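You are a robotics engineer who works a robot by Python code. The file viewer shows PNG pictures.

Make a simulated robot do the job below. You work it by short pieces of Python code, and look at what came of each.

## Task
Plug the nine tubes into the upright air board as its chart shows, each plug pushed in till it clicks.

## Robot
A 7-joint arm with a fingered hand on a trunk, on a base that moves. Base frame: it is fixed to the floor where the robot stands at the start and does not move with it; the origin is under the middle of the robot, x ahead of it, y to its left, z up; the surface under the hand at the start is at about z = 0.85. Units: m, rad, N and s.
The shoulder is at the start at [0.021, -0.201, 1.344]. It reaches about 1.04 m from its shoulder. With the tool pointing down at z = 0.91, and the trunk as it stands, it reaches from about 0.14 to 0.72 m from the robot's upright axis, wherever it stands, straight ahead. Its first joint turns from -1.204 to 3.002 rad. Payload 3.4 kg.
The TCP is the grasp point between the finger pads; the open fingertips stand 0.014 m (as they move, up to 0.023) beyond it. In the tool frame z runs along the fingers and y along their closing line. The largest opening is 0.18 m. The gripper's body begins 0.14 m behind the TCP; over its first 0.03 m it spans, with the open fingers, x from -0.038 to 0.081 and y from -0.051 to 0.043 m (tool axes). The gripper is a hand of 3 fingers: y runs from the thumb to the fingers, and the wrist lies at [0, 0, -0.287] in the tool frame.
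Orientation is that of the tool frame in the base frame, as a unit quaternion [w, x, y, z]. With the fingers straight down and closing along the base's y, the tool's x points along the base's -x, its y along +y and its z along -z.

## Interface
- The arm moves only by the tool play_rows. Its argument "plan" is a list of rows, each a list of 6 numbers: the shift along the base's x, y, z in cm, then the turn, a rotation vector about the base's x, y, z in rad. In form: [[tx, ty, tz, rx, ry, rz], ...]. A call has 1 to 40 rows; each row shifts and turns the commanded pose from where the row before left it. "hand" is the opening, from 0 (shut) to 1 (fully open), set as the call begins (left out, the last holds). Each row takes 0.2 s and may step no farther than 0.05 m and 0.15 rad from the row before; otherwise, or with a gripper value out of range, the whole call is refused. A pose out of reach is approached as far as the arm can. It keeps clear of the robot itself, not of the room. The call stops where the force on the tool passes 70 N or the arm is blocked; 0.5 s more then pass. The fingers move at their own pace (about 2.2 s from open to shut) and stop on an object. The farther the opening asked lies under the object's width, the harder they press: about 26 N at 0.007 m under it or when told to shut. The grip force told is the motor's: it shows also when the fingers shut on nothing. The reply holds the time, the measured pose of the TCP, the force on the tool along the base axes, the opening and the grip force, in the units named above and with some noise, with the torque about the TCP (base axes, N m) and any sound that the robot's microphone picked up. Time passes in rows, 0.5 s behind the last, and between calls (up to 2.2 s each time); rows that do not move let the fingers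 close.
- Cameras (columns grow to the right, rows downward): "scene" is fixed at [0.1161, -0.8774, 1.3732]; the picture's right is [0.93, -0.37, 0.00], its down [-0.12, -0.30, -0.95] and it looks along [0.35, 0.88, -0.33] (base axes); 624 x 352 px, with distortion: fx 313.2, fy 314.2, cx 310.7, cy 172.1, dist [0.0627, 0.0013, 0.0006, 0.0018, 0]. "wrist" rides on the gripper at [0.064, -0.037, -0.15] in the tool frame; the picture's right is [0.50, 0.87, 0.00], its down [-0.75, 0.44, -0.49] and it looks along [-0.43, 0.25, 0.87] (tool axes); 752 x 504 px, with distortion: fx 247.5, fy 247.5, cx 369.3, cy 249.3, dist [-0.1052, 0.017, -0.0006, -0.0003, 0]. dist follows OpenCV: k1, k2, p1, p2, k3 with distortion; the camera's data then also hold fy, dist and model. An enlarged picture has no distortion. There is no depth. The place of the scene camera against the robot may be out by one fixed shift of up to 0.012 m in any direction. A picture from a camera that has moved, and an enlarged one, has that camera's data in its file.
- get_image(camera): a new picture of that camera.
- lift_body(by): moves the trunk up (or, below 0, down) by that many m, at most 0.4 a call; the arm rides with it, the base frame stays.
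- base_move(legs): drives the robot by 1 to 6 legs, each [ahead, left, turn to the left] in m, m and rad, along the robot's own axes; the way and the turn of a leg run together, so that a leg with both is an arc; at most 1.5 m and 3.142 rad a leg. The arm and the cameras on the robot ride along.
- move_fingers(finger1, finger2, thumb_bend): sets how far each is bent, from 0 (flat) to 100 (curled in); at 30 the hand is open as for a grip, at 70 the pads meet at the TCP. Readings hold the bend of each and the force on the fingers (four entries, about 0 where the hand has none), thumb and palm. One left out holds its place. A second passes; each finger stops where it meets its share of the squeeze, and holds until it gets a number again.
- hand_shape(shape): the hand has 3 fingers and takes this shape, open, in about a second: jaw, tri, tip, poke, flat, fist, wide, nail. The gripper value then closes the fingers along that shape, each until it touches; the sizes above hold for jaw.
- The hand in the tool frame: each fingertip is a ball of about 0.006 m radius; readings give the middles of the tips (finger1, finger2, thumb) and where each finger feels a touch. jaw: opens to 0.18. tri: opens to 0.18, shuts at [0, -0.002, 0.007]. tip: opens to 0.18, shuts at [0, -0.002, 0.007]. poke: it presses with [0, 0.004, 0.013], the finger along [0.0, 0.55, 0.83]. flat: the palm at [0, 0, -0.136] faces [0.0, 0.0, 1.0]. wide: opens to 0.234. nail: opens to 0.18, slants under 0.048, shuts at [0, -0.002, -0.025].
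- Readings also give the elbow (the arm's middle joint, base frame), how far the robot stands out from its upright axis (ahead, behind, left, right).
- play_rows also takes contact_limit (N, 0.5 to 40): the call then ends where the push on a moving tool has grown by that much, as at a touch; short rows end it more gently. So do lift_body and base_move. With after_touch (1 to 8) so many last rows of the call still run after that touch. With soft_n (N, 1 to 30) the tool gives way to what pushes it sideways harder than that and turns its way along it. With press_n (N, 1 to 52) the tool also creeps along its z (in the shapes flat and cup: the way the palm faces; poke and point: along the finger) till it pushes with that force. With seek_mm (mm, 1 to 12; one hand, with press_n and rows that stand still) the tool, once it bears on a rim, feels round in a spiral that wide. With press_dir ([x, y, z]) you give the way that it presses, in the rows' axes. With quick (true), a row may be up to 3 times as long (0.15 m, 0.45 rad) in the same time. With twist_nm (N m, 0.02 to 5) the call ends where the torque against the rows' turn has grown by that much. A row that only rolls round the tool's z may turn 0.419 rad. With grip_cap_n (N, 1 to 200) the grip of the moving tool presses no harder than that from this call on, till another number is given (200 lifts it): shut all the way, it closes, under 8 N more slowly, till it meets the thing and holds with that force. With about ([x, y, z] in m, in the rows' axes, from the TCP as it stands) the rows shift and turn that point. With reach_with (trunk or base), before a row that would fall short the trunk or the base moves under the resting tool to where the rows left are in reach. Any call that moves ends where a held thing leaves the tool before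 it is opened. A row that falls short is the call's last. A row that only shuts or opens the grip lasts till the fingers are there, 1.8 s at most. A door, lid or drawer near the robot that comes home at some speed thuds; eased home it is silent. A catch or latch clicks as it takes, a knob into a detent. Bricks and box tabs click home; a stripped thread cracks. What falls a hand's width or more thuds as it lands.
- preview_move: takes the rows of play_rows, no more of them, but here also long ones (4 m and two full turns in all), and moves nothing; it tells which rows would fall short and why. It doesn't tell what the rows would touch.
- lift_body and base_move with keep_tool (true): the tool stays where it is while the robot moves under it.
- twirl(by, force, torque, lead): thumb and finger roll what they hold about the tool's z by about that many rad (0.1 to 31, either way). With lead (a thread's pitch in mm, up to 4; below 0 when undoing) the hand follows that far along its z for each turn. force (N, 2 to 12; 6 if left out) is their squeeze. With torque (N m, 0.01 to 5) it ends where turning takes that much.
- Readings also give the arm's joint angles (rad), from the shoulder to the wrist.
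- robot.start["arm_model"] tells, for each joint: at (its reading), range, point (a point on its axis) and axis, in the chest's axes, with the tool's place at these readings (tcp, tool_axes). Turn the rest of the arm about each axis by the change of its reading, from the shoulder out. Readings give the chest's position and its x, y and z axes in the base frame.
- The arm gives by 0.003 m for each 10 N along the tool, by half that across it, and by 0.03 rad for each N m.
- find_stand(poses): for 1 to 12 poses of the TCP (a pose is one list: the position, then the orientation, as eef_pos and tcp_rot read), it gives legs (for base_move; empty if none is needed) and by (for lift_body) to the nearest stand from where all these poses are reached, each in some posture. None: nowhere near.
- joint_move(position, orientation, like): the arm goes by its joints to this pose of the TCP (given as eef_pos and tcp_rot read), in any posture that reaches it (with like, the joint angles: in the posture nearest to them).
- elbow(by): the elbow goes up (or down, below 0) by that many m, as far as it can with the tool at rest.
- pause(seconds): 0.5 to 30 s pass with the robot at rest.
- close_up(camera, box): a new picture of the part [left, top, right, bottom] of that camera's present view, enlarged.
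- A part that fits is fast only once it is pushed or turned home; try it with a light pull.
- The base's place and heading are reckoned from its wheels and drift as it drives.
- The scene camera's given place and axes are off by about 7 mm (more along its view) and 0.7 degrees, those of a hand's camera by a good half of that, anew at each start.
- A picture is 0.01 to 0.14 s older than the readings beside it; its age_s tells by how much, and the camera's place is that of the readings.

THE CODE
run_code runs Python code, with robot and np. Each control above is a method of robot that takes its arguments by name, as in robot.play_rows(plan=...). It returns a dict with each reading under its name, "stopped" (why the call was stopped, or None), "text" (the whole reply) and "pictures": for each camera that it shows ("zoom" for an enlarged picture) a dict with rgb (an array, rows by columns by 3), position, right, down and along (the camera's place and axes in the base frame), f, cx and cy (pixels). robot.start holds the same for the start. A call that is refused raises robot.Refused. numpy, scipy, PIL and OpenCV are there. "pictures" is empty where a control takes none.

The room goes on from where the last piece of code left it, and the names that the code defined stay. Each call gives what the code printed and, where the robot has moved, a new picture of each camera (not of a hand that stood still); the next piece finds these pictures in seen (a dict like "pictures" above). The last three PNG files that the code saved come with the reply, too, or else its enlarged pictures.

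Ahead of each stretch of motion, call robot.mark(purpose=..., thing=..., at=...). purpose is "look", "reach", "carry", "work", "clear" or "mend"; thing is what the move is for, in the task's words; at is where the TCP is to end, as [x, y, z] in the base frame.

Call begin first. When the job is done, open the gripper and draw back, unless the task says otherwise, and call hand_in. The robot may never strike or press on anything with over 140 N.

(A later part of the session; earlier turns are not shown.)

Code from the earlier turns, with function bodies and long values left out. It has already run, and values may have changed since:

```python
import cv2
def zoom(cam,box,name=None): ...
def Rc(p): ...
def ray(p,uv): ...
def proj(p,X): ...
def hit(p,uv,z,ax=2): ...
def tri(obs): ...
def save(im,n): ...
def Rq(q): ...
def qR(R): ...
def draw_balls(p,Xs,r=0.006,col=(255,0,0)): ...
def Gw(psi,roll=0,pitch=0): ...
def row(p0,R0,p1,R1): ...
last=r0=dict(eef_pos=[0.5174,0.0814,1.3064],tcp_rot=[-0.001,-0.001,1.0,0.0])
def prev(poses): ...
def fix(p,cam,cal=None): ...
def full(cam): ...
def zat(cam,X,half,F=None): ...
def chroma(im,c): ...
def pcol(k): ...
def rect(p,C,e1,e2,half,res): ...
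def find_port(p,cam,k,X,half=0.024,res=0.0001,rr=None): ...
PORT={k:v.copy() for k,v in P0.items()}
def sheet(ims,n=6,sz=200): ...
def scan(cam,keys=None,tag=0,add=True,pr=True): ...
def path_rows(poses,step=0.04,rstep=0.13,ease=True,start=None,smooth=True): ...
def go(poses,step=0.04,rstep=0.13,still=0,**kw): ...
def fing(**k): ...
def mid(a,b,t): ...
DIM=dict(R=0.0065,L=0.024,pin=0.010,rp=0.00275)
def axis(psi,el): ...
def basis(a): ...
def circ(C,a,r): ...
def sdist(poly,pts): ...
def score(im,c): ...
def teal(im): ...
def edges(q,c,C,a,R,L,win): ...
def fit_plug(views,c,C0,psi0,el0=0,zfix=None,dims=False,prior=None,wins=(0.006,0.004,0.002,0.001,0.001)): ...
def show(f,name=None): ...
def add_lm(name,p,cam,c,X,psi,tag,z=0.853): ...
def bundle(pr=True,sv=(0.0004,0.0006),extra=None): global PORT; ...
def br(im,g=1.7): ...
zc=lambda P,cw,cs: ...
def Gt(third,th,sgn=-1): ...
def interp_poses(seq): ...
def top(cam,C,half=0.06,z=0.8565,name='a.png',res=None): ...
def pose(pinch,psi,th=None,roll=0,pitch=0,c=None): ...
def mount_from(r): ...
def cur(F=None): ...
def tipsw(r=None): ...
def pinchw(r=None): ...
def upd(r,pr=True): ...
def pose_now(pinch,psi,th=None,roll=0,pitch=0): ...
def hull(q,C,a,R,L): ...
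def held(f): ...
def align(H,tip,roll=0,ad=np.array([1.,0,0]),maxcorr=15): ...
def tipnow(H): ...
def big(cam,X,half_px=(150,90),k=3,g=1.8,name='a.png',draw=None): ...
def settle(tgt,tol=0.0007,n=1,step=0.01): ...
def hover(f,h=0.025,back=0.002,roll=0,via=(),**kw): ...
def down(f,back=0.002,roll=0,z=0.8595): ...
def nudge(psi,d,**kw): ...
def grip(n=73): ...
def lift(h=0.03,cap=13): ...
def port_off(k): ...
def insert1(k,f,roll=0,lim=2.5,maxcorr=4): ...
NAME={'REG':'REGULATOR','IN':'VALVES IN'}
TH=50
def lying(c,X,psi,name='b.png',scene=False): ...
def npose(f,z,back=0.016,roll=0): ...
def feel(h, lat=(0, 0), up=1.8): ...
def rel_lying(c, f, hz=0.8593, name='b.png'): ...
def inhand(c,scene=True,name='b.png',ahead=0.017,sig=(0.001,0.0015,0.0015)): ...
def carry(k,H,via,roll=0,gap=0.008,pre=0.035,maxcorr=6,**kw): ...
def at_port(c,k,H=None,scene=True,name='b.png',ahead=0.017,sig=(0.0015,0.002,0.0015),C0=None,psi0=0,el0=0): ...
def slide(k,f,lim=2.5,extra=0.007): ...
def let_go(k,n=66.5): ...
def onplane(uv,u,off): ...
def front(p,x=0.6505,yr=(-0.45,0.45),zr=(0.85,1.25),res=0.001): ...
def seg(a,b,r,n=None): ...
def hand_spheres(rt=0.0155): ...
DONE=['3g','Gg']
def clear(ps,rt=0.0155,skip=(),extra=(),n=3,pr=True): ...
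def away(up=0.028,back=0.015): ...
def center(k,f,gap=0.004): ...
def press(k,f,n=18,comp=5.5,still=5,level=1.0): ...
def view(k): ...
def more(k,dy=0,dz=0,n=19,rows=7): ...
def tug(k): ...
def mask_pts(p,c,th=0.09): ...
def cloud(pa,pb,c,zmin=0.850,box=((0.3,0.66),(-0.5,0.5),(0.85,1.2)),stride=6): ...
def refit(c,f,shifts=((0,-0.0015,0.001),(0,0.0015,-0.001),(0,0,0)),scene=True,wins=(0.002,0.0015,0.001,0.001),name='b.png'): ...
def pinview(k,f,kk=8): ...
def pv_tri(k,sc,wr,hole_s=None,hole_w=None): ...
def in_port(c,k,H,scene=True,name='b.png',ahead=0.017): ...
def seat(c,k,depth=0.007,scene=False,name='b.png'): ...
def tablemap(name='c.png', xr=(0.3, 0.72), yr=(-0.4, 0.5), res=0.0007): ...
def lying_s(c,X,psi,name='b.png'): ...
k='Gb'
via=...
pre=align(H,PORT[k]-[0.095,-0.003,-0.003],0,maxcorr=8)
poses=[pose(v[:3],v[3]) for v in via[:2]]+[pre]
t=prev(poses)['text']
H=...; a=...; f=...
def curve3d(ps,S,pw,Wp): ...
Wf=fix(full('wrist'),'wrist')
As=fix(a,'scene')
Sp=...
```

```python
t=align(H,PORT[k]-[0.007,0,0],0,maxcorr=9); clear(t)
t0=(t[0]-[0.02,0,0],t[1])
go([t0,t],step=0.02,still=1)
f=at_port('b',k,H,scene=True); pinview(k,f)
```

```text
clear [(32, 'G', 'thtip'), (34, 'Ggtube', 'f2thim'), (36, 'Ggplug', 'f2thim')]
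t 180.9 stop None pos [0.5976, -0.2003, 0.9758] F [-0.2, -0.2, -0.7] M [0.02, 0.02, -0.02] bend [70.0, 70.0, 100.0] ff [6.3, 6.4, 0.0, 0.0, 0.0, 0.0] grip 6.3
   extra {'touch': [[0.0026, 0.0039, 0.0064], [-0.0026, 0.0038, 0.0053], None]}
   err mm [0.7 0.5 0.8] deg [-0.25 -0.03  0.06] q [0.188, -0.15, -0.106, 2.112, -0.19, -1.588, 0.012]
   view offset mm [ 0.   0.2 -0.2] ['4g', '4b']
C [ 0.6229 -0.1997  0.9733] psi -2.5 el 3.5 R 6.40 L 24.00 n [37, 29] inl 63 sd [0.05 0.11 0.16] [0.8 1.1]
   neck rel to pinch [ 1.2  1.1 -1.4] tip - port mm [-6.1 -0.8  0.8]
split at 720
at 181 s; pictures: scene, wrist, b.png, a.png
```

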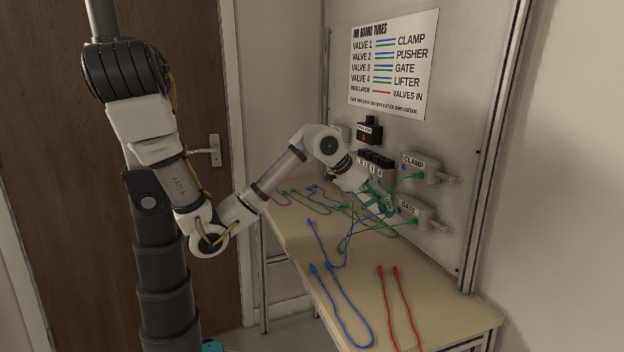

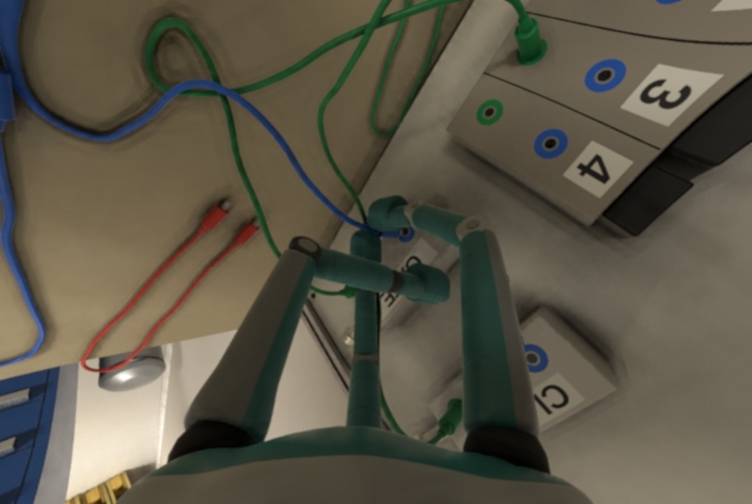

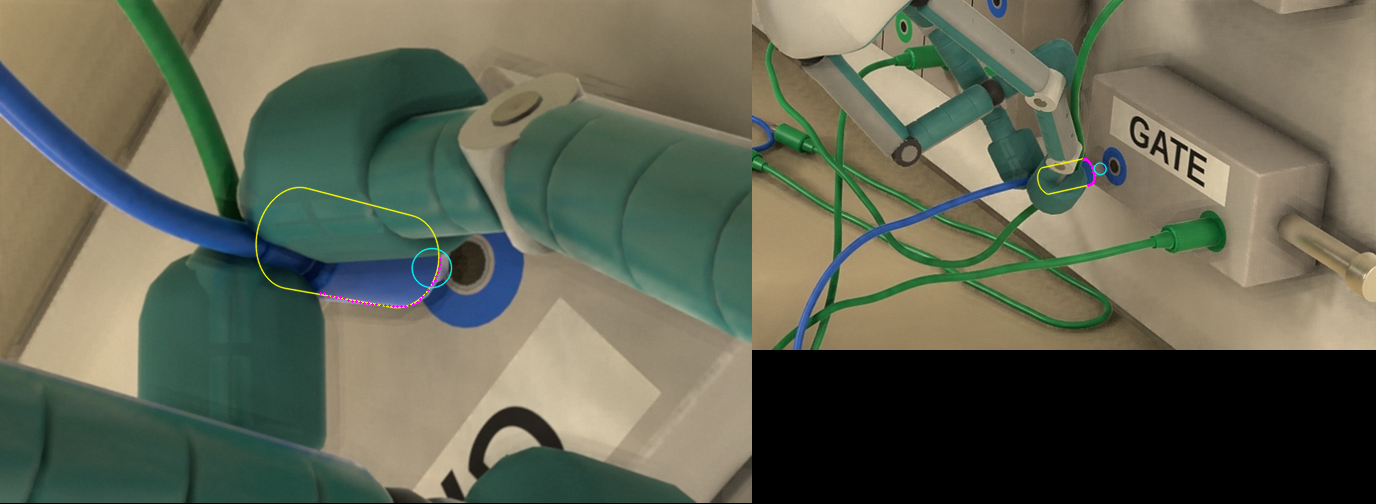

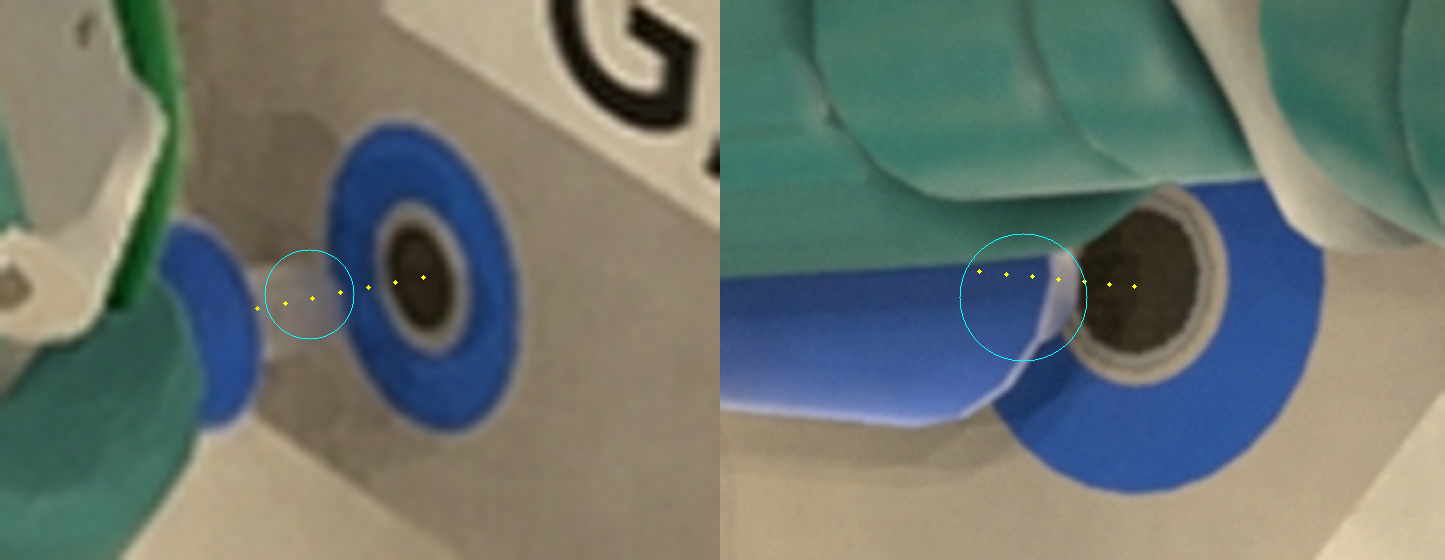

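```python
robot.mark(purpose='work',thing='plug into port '+NAME[k],at=[float(x) for x in PORT[k]-[0.03,0,0]])
f['tip']=f['tip']+np.array([0,0.0003,-0.0004]); H=f['H']
slide(k,f)
f=in_port('b',k,H); pinview(k,f); print((pinchw()-f['d']-PORT[k])*1000)
```

```text
t 182.8 stop stopped in row 7: the force on the tool changed by as much as was asked; the commanded pose now lies on the row's line, as far along as the tool got pos [0.6069, -0.1999, 0.975] F [0.7, 0.0, -0.1] M [0.03, 0.01, 0.03] bend [70.0, 70.0, 100.0] ff [6.4, 6.2, 0.0, 0.1, 0.0, 0.1] grip 6.3
   extra {'touch': [[0.0038, 0.0047, 0.007], [-0.0034, 0.0042, 0.006], None], 'stopped in row 7': "the force on the tool changed by as much as was asked; the commanded pose now lies on the row's line, as far along as the tool got"}
   tips [[0.007, 0.004, 0.0049], [-0.0072, 0.0045, 0.0057]]
   view offset mm [ 0.  -0.6  1.1] ['4g', '4b', '3g']
C [ 0.6323 -0.1998  0.9726] psi -0.4 el 4.0 R 6.40 L 24.00 n [36, 18] inl 44 sd [0.08 0.13 0.2 ] [1.  1.4]
   neck rel to pinch [ 2.9  0.5 -1.6] tip - port mm [ 3.4 -0.   0.2]
split at 720
[-38.1082  -0.1804  -0.4664]
at 183 s; pictures: scene, wrist, b.png, a.png
```

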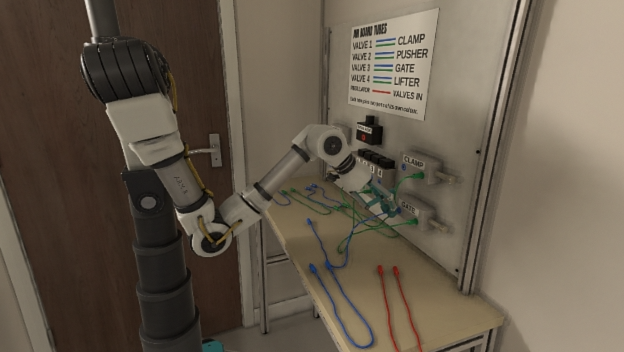

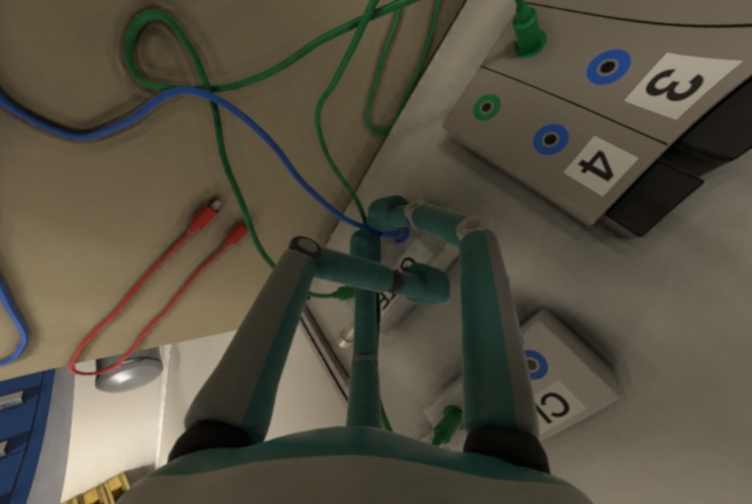

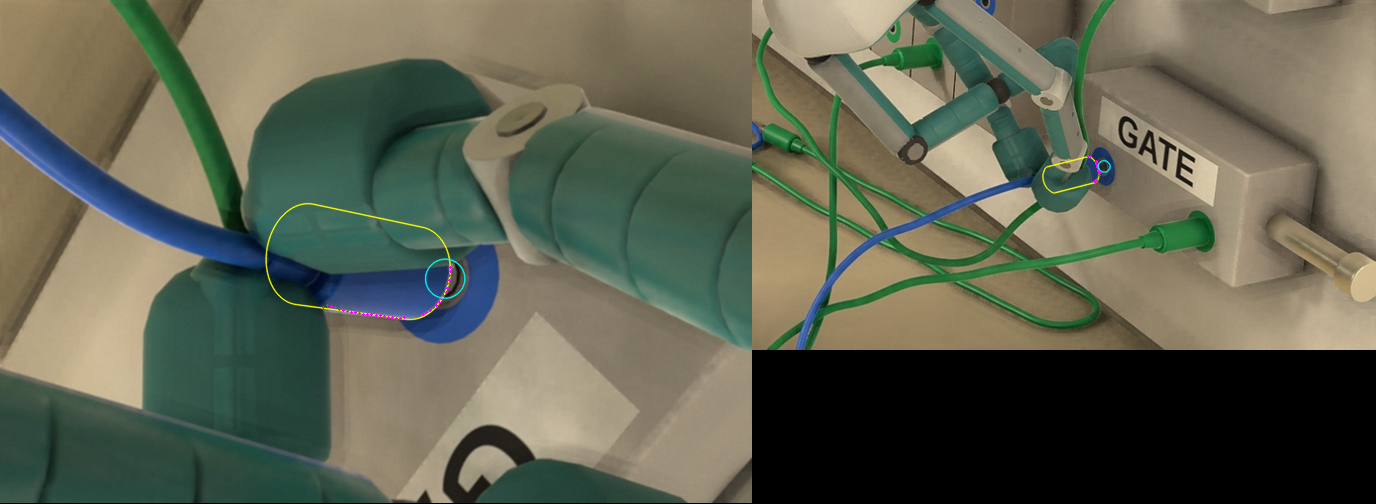

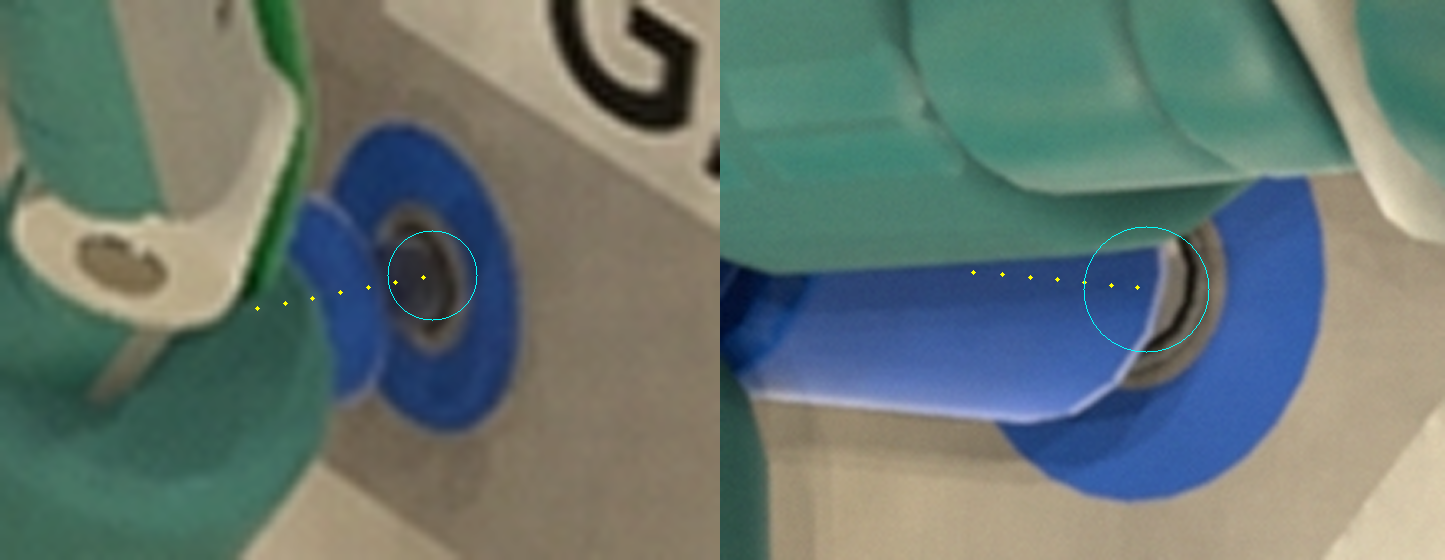

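```python
h=press(k,f,n=20,comp=5.0,still=9,level=0.7); print(h)
view(k)
```

```text
level by [-0.2  1.7]
t 185.9 stop None pos [0.6238, -0.1996, 0.9818] F [-12.08, 0.34, -1.16] M [0.05, 0.1, 0.02] bend [71.0, 72.0, 100.0] ff [9.3, 9.4, 0.0, 0.1, 0.0, 0.0] grip 9.6
   extra {'touch': [[0.0041, -0.0049, 0.006], [-0.0037, -0.0054, 0.0054], None], 'heard': 'snap'}
   tips [[0.008, -0.0056, 0.0027], [-0.0072, -0.007, 0.0018]] pinch-port [-30.1   0.4   1.6]
snap
at 186 s; pictures: scene, wrist, a.png, b.png
```

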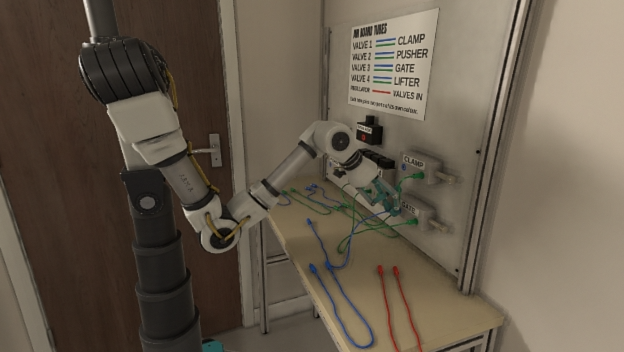

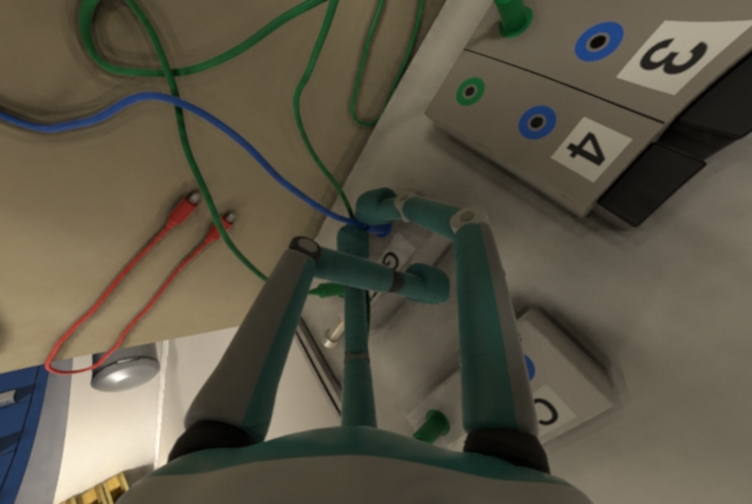

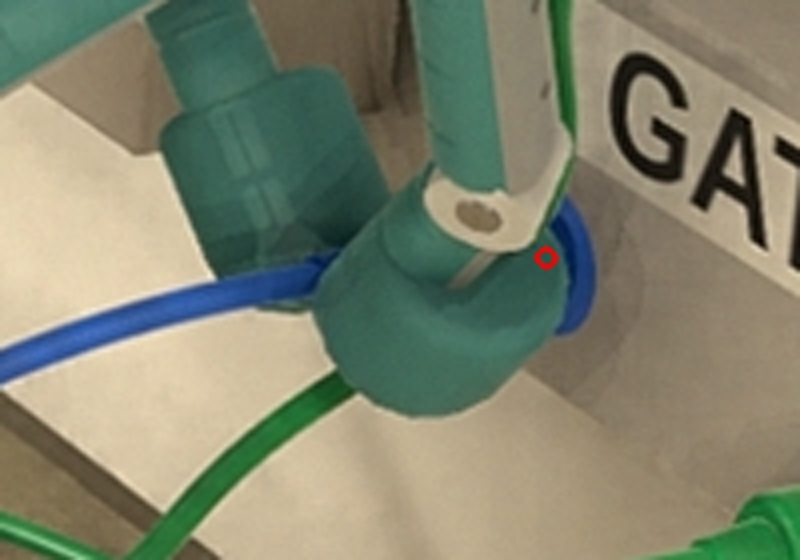

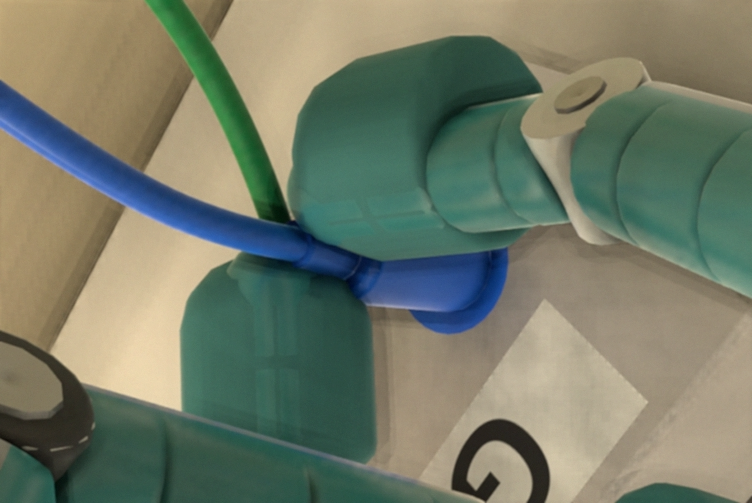

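```python
tug(k); let_go(k); DONE.append(k)
save(br(zat('wrist',PORT[k]-[0.015,0,0],0.025)['rgb']),'b.png')
a=tablemap()
def ground(p,uv,z=0.8565):
    o,v=ray(p,uv); return o+v*(z-o[2])/v[2]
Sf=fix(full('scene'),'scene'); print(ground(Sf,(310,223)))
```

```text
t 187.3 stop None pos [0.6099, -0.2005, 0.977] F [3.25, -0.01, -0.45] M [0.0, 0.01, 0.0] bend [70.0, 70.0, 100.0] ff [1.8, 1.2, 0.0, 0.0, 0.1, 0.0] grip 2.0
   extra {'touch': [[0.0032, 0.0045, 0.0067], [-0.0013, 0.0056, 0.0062], None]}
   tips [[0.0068, 0.0033, 0.0067], [-0.006, 0.0034, 0.005]] pinch-port [-35.1   0.    0.7]
t 188.4 stop None pos [0.6088, -0.1992, 0.9765] F [0.48, 0.37, -0.29] M [-0.02, 0.04, -0.01] bend [66.0, 66.0, 100.0] ff [0.0, 0.1, 0.1, 0.0, 0.0, 0.0] grip 0.1
[0.4625 0.022  0.8565]
at 188 s; pictures: scene, wrist, b.png, c.png
```

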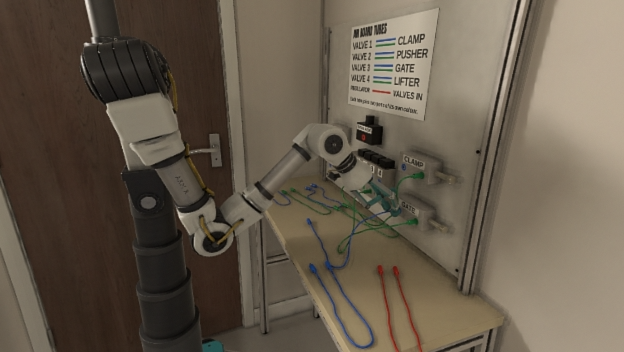

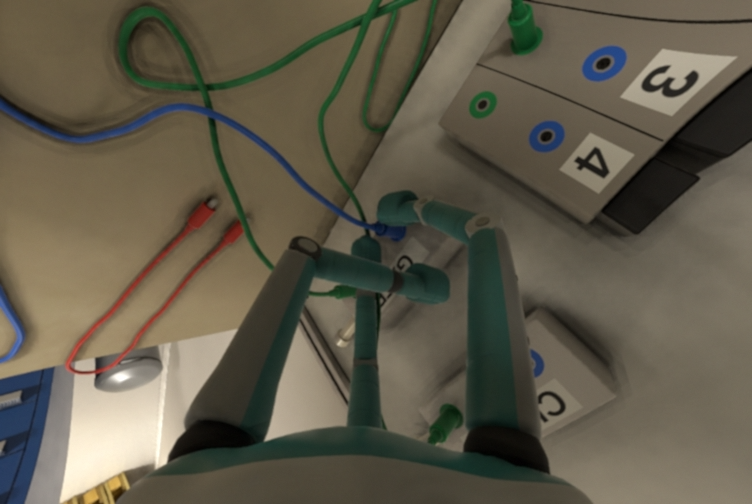

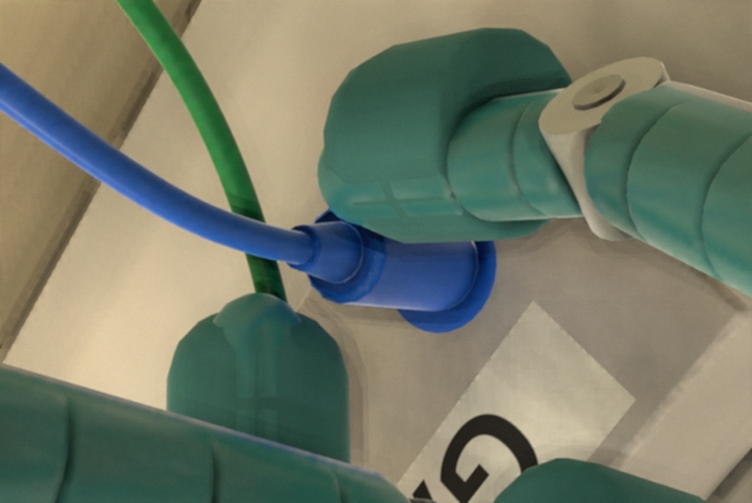

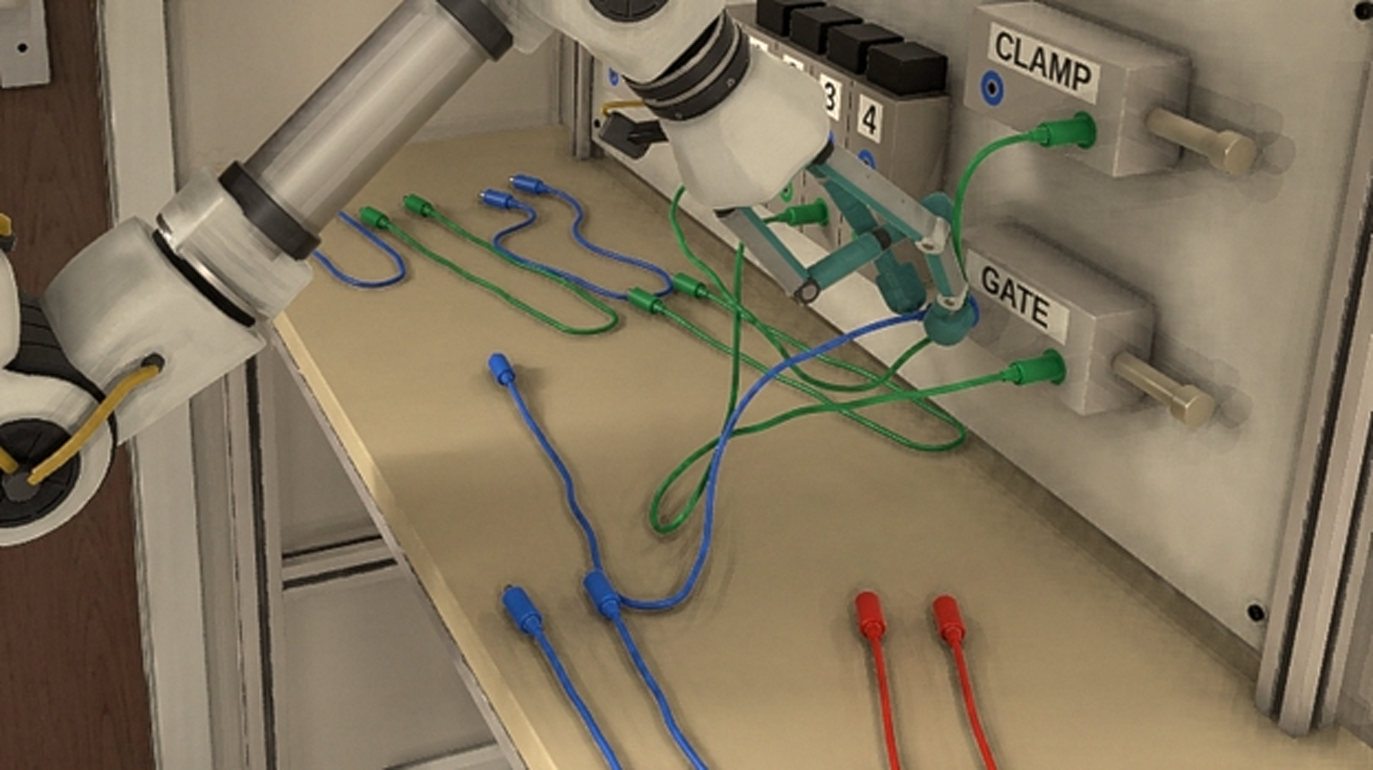

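```python
fb=lying_s('b',(0.4625,0.022),82,'a.png')
poses=away()+[pose((0.54,-0.17,1.015),12),pose((0.485,-0.06,0.97),52),npose(fb,0.90)]
t=prev(poses)['text']; print(t)
if 'every row' in t and fb['inl']>40:
    robot.mark(purpose='reach',thing='other plug of the blue tube from GATE',at=[float(fb['C'][0]),float(fb['C'][1])-0.016,0.86])
    go(poses,step=0.04,still=1)
    f=lying('b',fb['C'],fb['psi'],scene=False)
```

```text
C [0.463  0.0349 0.8565] psi 82.6 el -0.0 R 6.39 L 24.00 n [114] inl 68 sd [0.05 0.11 0.02] [0.2 0.1]
every row is in reach
fingertips at the last pose, as now bent (base frame): [[0.449, 0.021, 0.901], [0.475, 0.017, 0.9], [0.461, 0.015, 0.965]]
t 191.6 stop None pos [0.4605, 0.0091, 0.8992] F [0.9, -0.3, -0.1] M [-0.03, -0.03, -0.02] bend [66.0, 66.0, 100.0] ff [0.1, 0.1, 0.0, 0.0, 0.1, 0.0] grip 0.1
   err mm [ 0.9 -2.   0.3] deg [-0.22 -0.05  0.05] q [0.091, 0.155, -0.202, 2.068, 0.967, -1.637, -0.899]
C [0.4619 0.0334 0.8565] psi 84.5 el 0.0 R 6.39 L 24.00 n [109] inl 93 sd [0.03 0.07 0.02] [0.2 0.1]
pinch rel to plug [-15.3  -1.1  43.4]
at 192 s; pictures: scene, wrist, a.png, b.png
```

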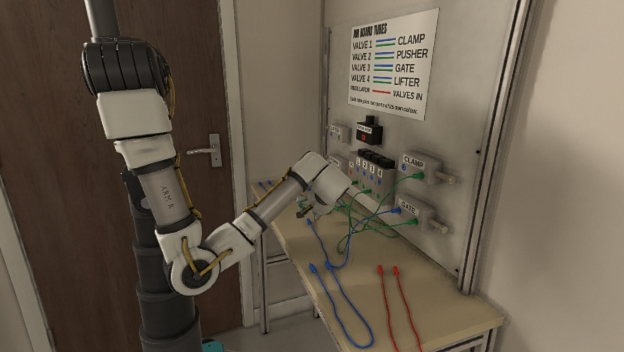

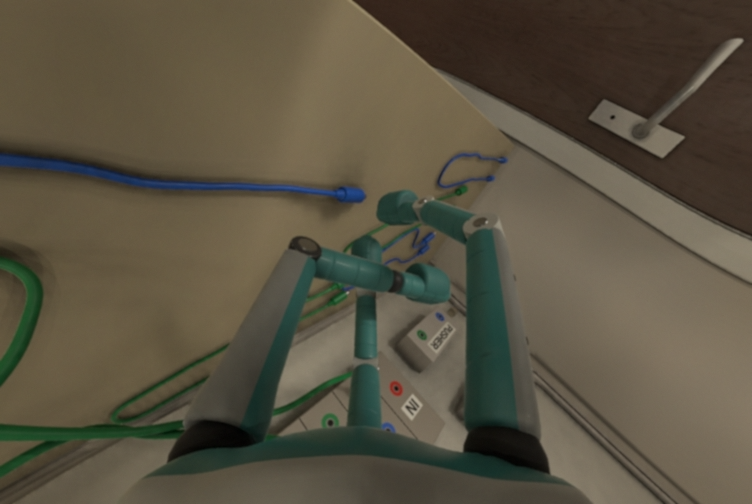

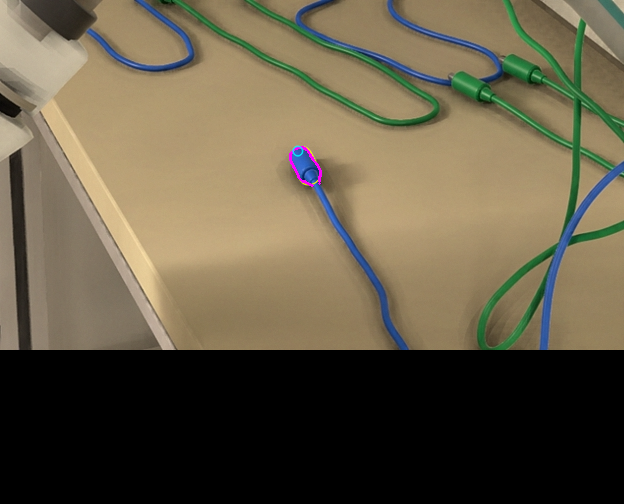

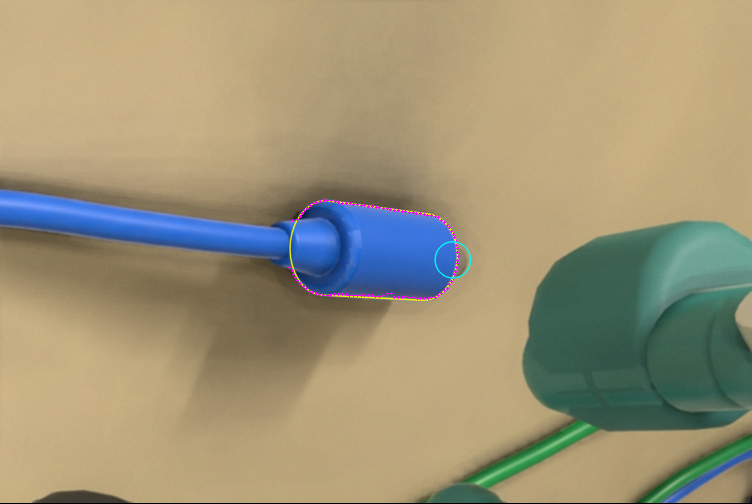

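```python
def descend(c,f,want=-15.7,left=0.0,h=11):
    pw=pinchw(); G=Gw(f['psi']); e=G.T@(pw-f['C'])*1000
    d=G@np.array([want-e[0],left-e[1],0])/10; dz=(h+1-e[2])/10
    p,R=cur(); a=R@Gt('th',TH)[:,0]; dy=np.radians(f['psi'])-np.arctan2(a[1],a[0]); dy=float(np.clip(dy,-0.12,0.12))
    rows=[[d[0],d[1],dz*0.6,0,0,dy],[0,0,dz*0.4,0,0,0]]
    upd(robot.play_rows(plan=[[float(x) for x in r] for r in rows]))
    e=G.T@(pinchw()-f['C'])*1000; print('   now',e.round(1))
    feel(e[2]-1.0); return rel_lying(c,f)
e=descend('b',f)
```

```text
t 192.5 stop None pos [0.458, 0.0085, 0.8672] F [-0.4, 0.5, 0.3] M [-0.02, 0.0, -0.04] bend [66.0, 66.0, 100.0] ff [0.0, 0.0, 0.0, 0.0, 0.1, 0.0] grip 0.0
   now [-14.9   0.6  11.7]
t 196.2 stop stopped in row 13: the held thing left the tool; the commanded pose is now the measured one pos [0.4594, 0.0099, 0.8573] F [-0.1, -0.6, 0.2] M [-0.02, 0.0, 0.01] bend [66.0, 66.0, 100.0] ff [0.1, 0.1, 0.0, 0.0, 0.1, 0.0] grip 0.1
   extra {'a touch in row 10; it went on from row 13': '', 'stopped in row 13': 'the held thing left the tool; the commanded pose is now the measured one'}
   tips [[0.0141, 0.0077, 0.007], [-0.0136, 0.0084, 0.0078]] [0.858 0.858]
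C [0.4618 0.0349 0.8552] psi 87.7 el 0.0 R 6.40 L 24.00 n [69] inl 66 sd [0.05 0.1  0.02] [0.3 0.1]
   pinch rel to plug [-16.1  -0.    2.8] yaw diff -3.3
at 196 s; pictures: scene, wrist, b.png
```

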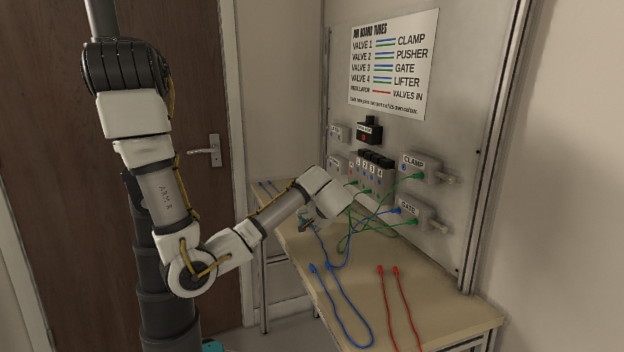

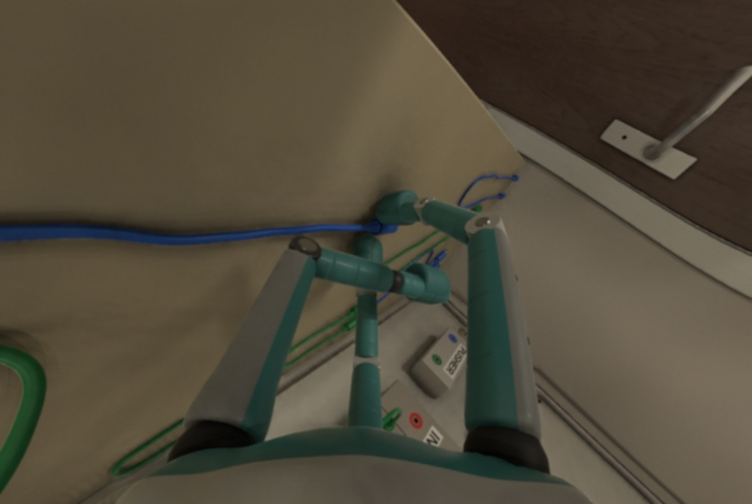

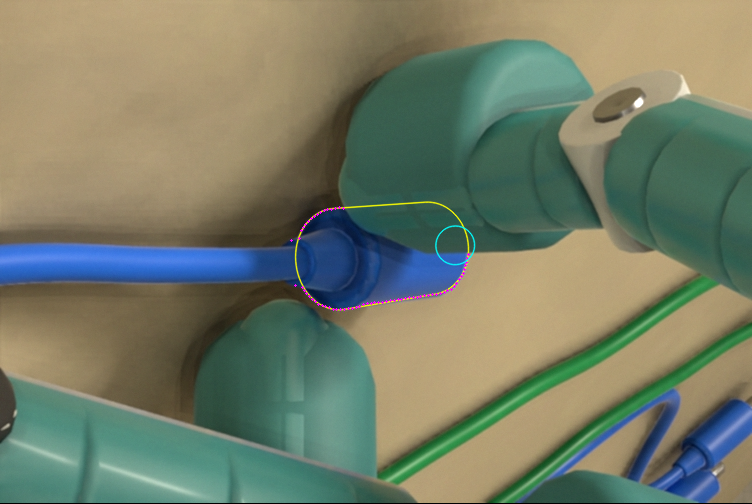

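```python
k='3b'
def take(c,k,scene=False):
    ok=grip(73)
    if not ok: print('no grip'); return None
    robot.mark(purpose='carry',thing={'b':'blue','g':'green','r':'red'}[c]+' tube plug to port '+NAME[k],at=[float(x) for x in PORT[k]-[0.04,0,0]])
    if not lift(0.025,cap=12): print('lost'); return None
    if min(last['finger forces'][:2])<4.6: grip(73)
    return inhand(c,scene=scene)
f=take('b',k); H=f['H']
via=[(0.48,0.0,0.95,60),(0.52,-0.035,1.01,20)]
st=align(H,PORT[k]-[0.009,0,0],0,maxcorr=5); clear(st); clear((st[0]+[0.034,0,0.006],st[1]))
print(prev([pose(v[:3],v[3]) for v in via]+[st])['text'])
```

```text
t 197.1 stop None pos [0.4587, 0.0099, 0.8585] F [-0.02, 0.8, 1.5] M [0.04, 0.01, 0.0] bend [69.0, 69.0, 100.0] ff [5.6, 5.9, 0.0, 0.1, 0.1, 0.0] grip 5.8
   extra {'touch': [[0.0068, 0.0051, 0.0124], [-0.0065, 0.0031, 0.0121], None]}
   tips [[0.0095, 0.0042, 0.0061], [-0.0085, 0.0035, 0.0056]] [0.8561 0.8559]
t 198.4 stop None pos [0.459, 0.0088, 0.8816] F [0.1, 0.4, 1.0] M [0.0, 0.01, -0.02] bend [69.0, 70.0, 100.0] ff [4.6, 4.5, 0.0, 0.0, 0.0, 0.1] grip 4.2
   extra {'touch': [[0.0065, 0.0037, 0.0123], [-0.0048, 0.0039, 0.0114], None]}
   tips [[0.009, 0.0028, 0.0049], [-0.0082, 0.0024, 0.0053]]
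t 199.2 stop None pos [0.459, 0.0088, 0.8815] F [0.11, -0.04, -0.16] M [0.03, -0.01, 0.02] bend [69.0, 69.0, 100.0] ff [6.7, 6.6, 0.1, 0.1, 0.0, 0.0] grip 6.7
   extra {'touch': [[0.0059, 0.0066, 0.0124], [-0.0062, 0.0059, 0.0119], None]}
   tips [[0.0093, 0.0044, 0.0063], [-0.0082, 0.003, 0.0066]] [0.8809 0.8796]
C [0.4611 0.0312 0.8796] psi 86.7 el 7.6 R 6.40 L 24.00 n [35] inl 28 sd [0.53 0.97 0.48] [1.  0.9]
   neck rel to pinch mm [-0.5  0.2 -2.9] yaw 2.3 pitch 7.8
   clear [(33, 'valve', 'f1thim'), (37, 'sol', 'thtip'), (43, '3gplug', 'f1dist')]
   clear [(-1, 'valve', 'f1thim'), (3, 'sol', 'thtip'), (24, 'reg', 'thtip')]
every row is in reach
fingertips at the last pose, as now bent (base frame): [[0.602, -0.038, 1.024], [0.601, -0.055, 1.023], [0.606, -0.047, 1.09]]
at 199 s; pictures: scene, wrist, b.png
```

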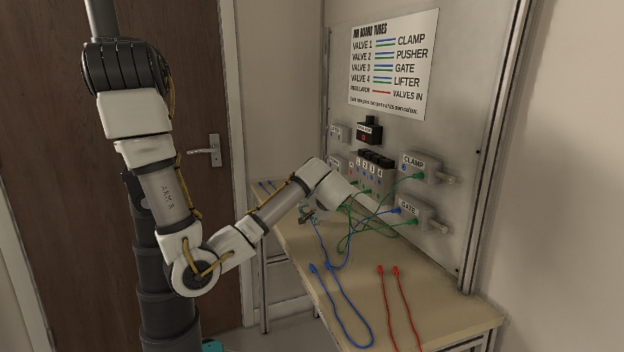

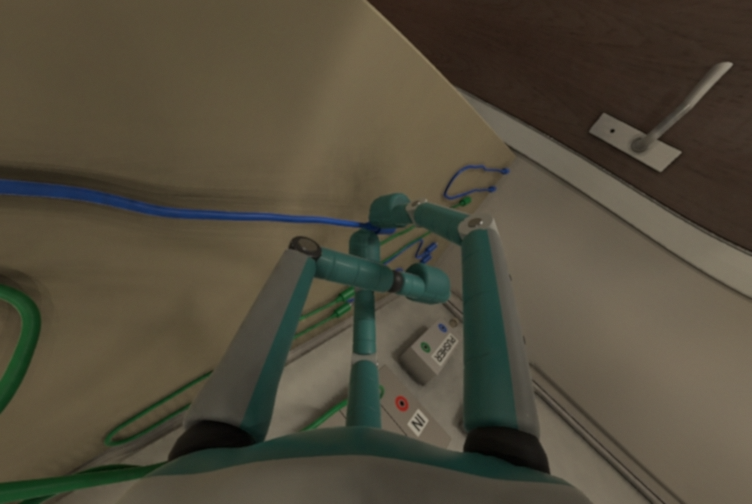

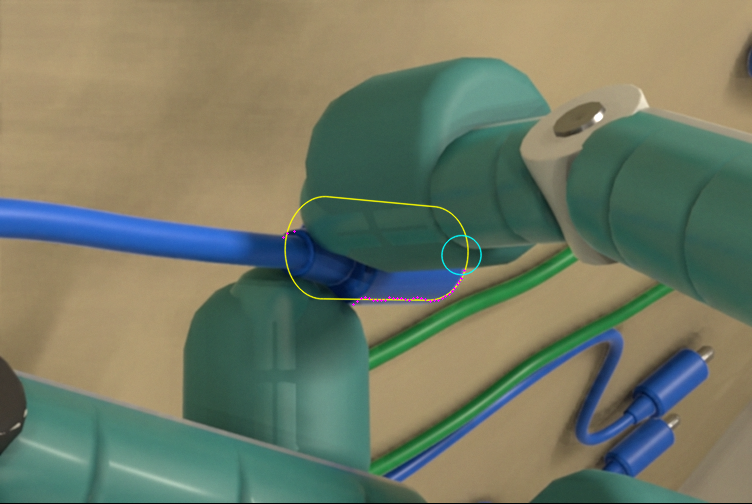

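```python
if carry(k,H,via,gap=0.009,maxcorr=5):
    f=at_port('b',k,H,scene=True); pinview(k,f)
```

```text
t 202.5 stop None pos [0.5945, -0.0458, 1.0256] F [-0.4, 0.2, -1.1] M [-0.02, 0.01, 0.01] bend [69.0, 69.0, 100.0] ff [6.7, 6.4, 0.1, 0.0, 0.0, 0.0] grip 6.8
   extra {'touch': [[0.0057, 0.0063, 0.0124], [-0.0063, 0.0057, 0.0124], None]}
   err mm [-1.9  1.8  2.5] deg [-0.24  0.13  0.06] q [0.23, -0.195, -0.518, 2.053, -0.438, -1.625, 0.36]
   tips [[0.0083, 0.0044, 0.0055], [-0.0082, 0.003, 0.0066]] elbow [0.1298, -0.1105, 0.9879]
   view offset mm [0.  0.4 1.4] ['2b', '2g', '1b']
C [ 0.6189 -0.0467  1.0225] psi -2.3 el 7.2 R 6.40 L 24.00 n [37, 35] inl 67 sd [0.06 0.09 0.1 ] [0.7 0.7]
   neck rel to pinch [ 1.5  0.1 -3.4] tip - port mm [-9.6 -1.4  3.5]
split at 720
at 203 s; pictures: scene, wrist, b.png, a.png
```

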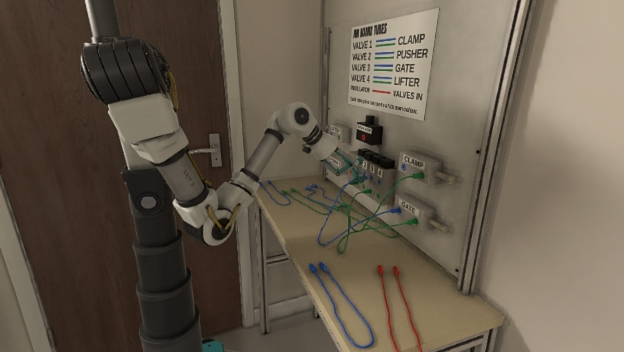

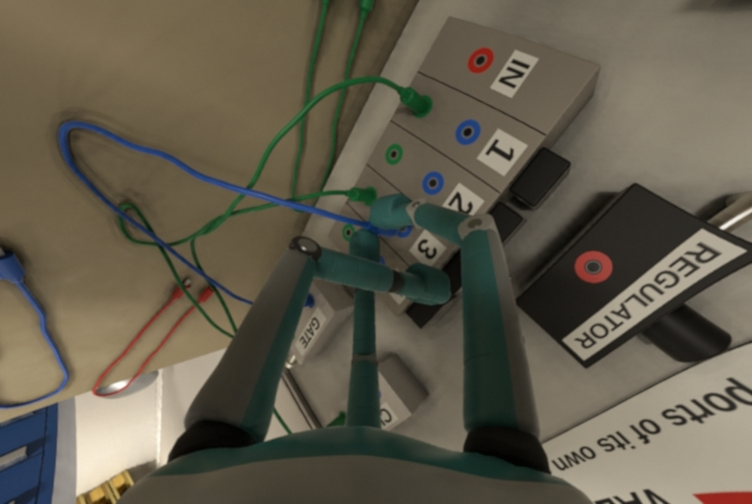

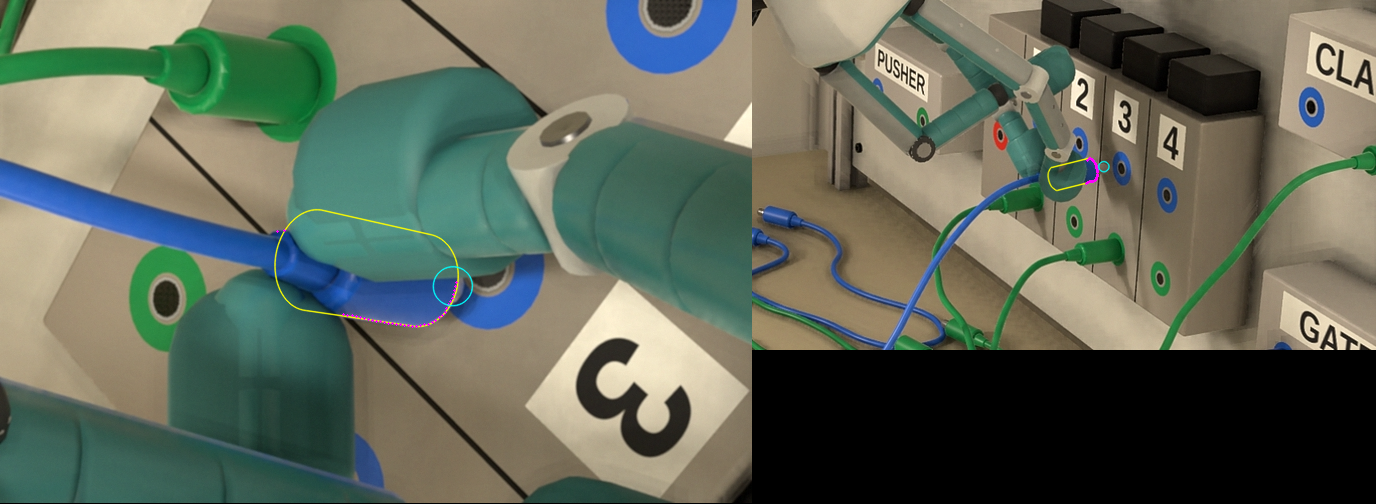

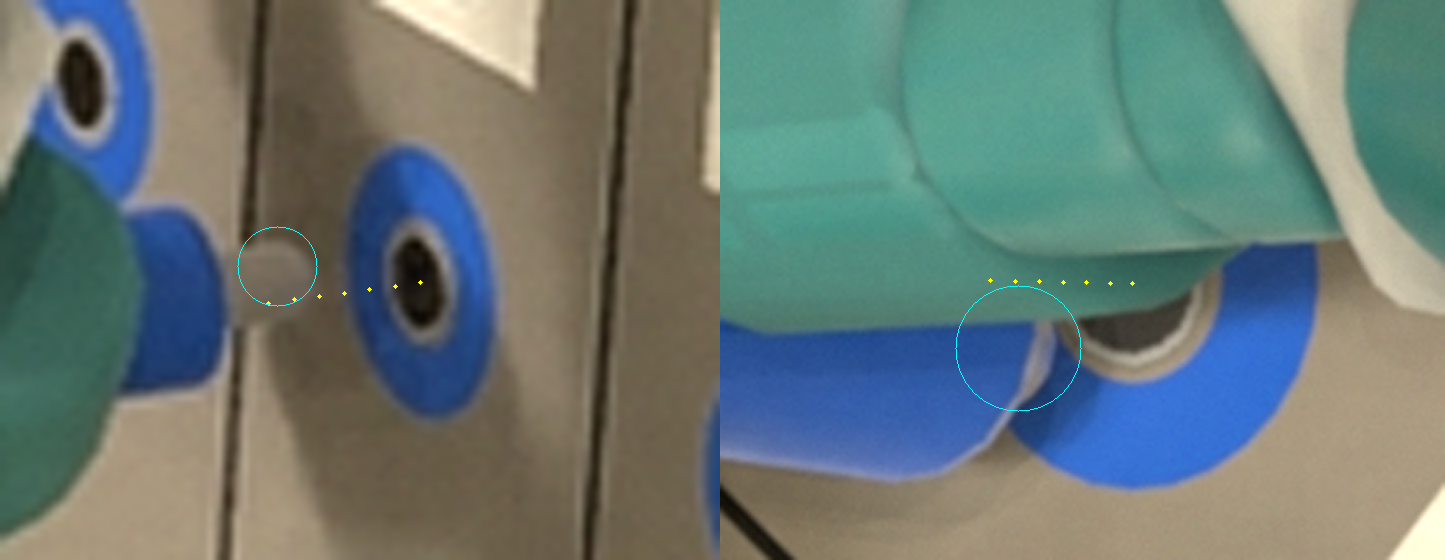

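```python
o=pv_tri(k,(277,280),(994,345),(421,282),(1133,283)); print((o[0]-PORT[k])*1000)
f['a']=axis(np.radians(-2),np.radians(5)); f['tip']=o[0]+f['a']*DIM['rp']; H=f['H']
center(k,f,gap=0.0035)
f=at_port('b',k,H,scene=True); pinview(k,f)
```

```text
(array([ 0.6376, -0.0479,  1.0241]), [3.6643155548309545e-05, 3.6643155548143154e-05])
[-12.6796  -1.7854   2.2938]
t 203.4 stop None pos [0.6002, -0.0452, 1.0219] F [-0.1, 0.1, 0.0] M [0.01, -0.01, 0.01] bend [69.0, 69.0, 100.0] ff [6.7, 6.4, 0.0, 0.1, 0.1, 0.1] grip 6.6
   extra {'touch': [[0.006, 0.0068, 0.0126], [-0.0048, 0.0058, 0.0117], None]}
   view offset mm [0.  1.5 1.1] ['2b', '4g', '2g', '1b']
C [ 0.6253 -0.0446  1.0196] psi -3.4 el 6.0 R 6.40 L 24.00 n [30, 36] inl 64 sd [0.06 0.1  0.14] [0.7 1. ]
   neck rel to pinch [-0.1  1.1 -2.3] tip - port mm [-3.2  0.2  0.1]
split at 720
at 203 s; pictures: scene, wrist, b.png, a.png
```

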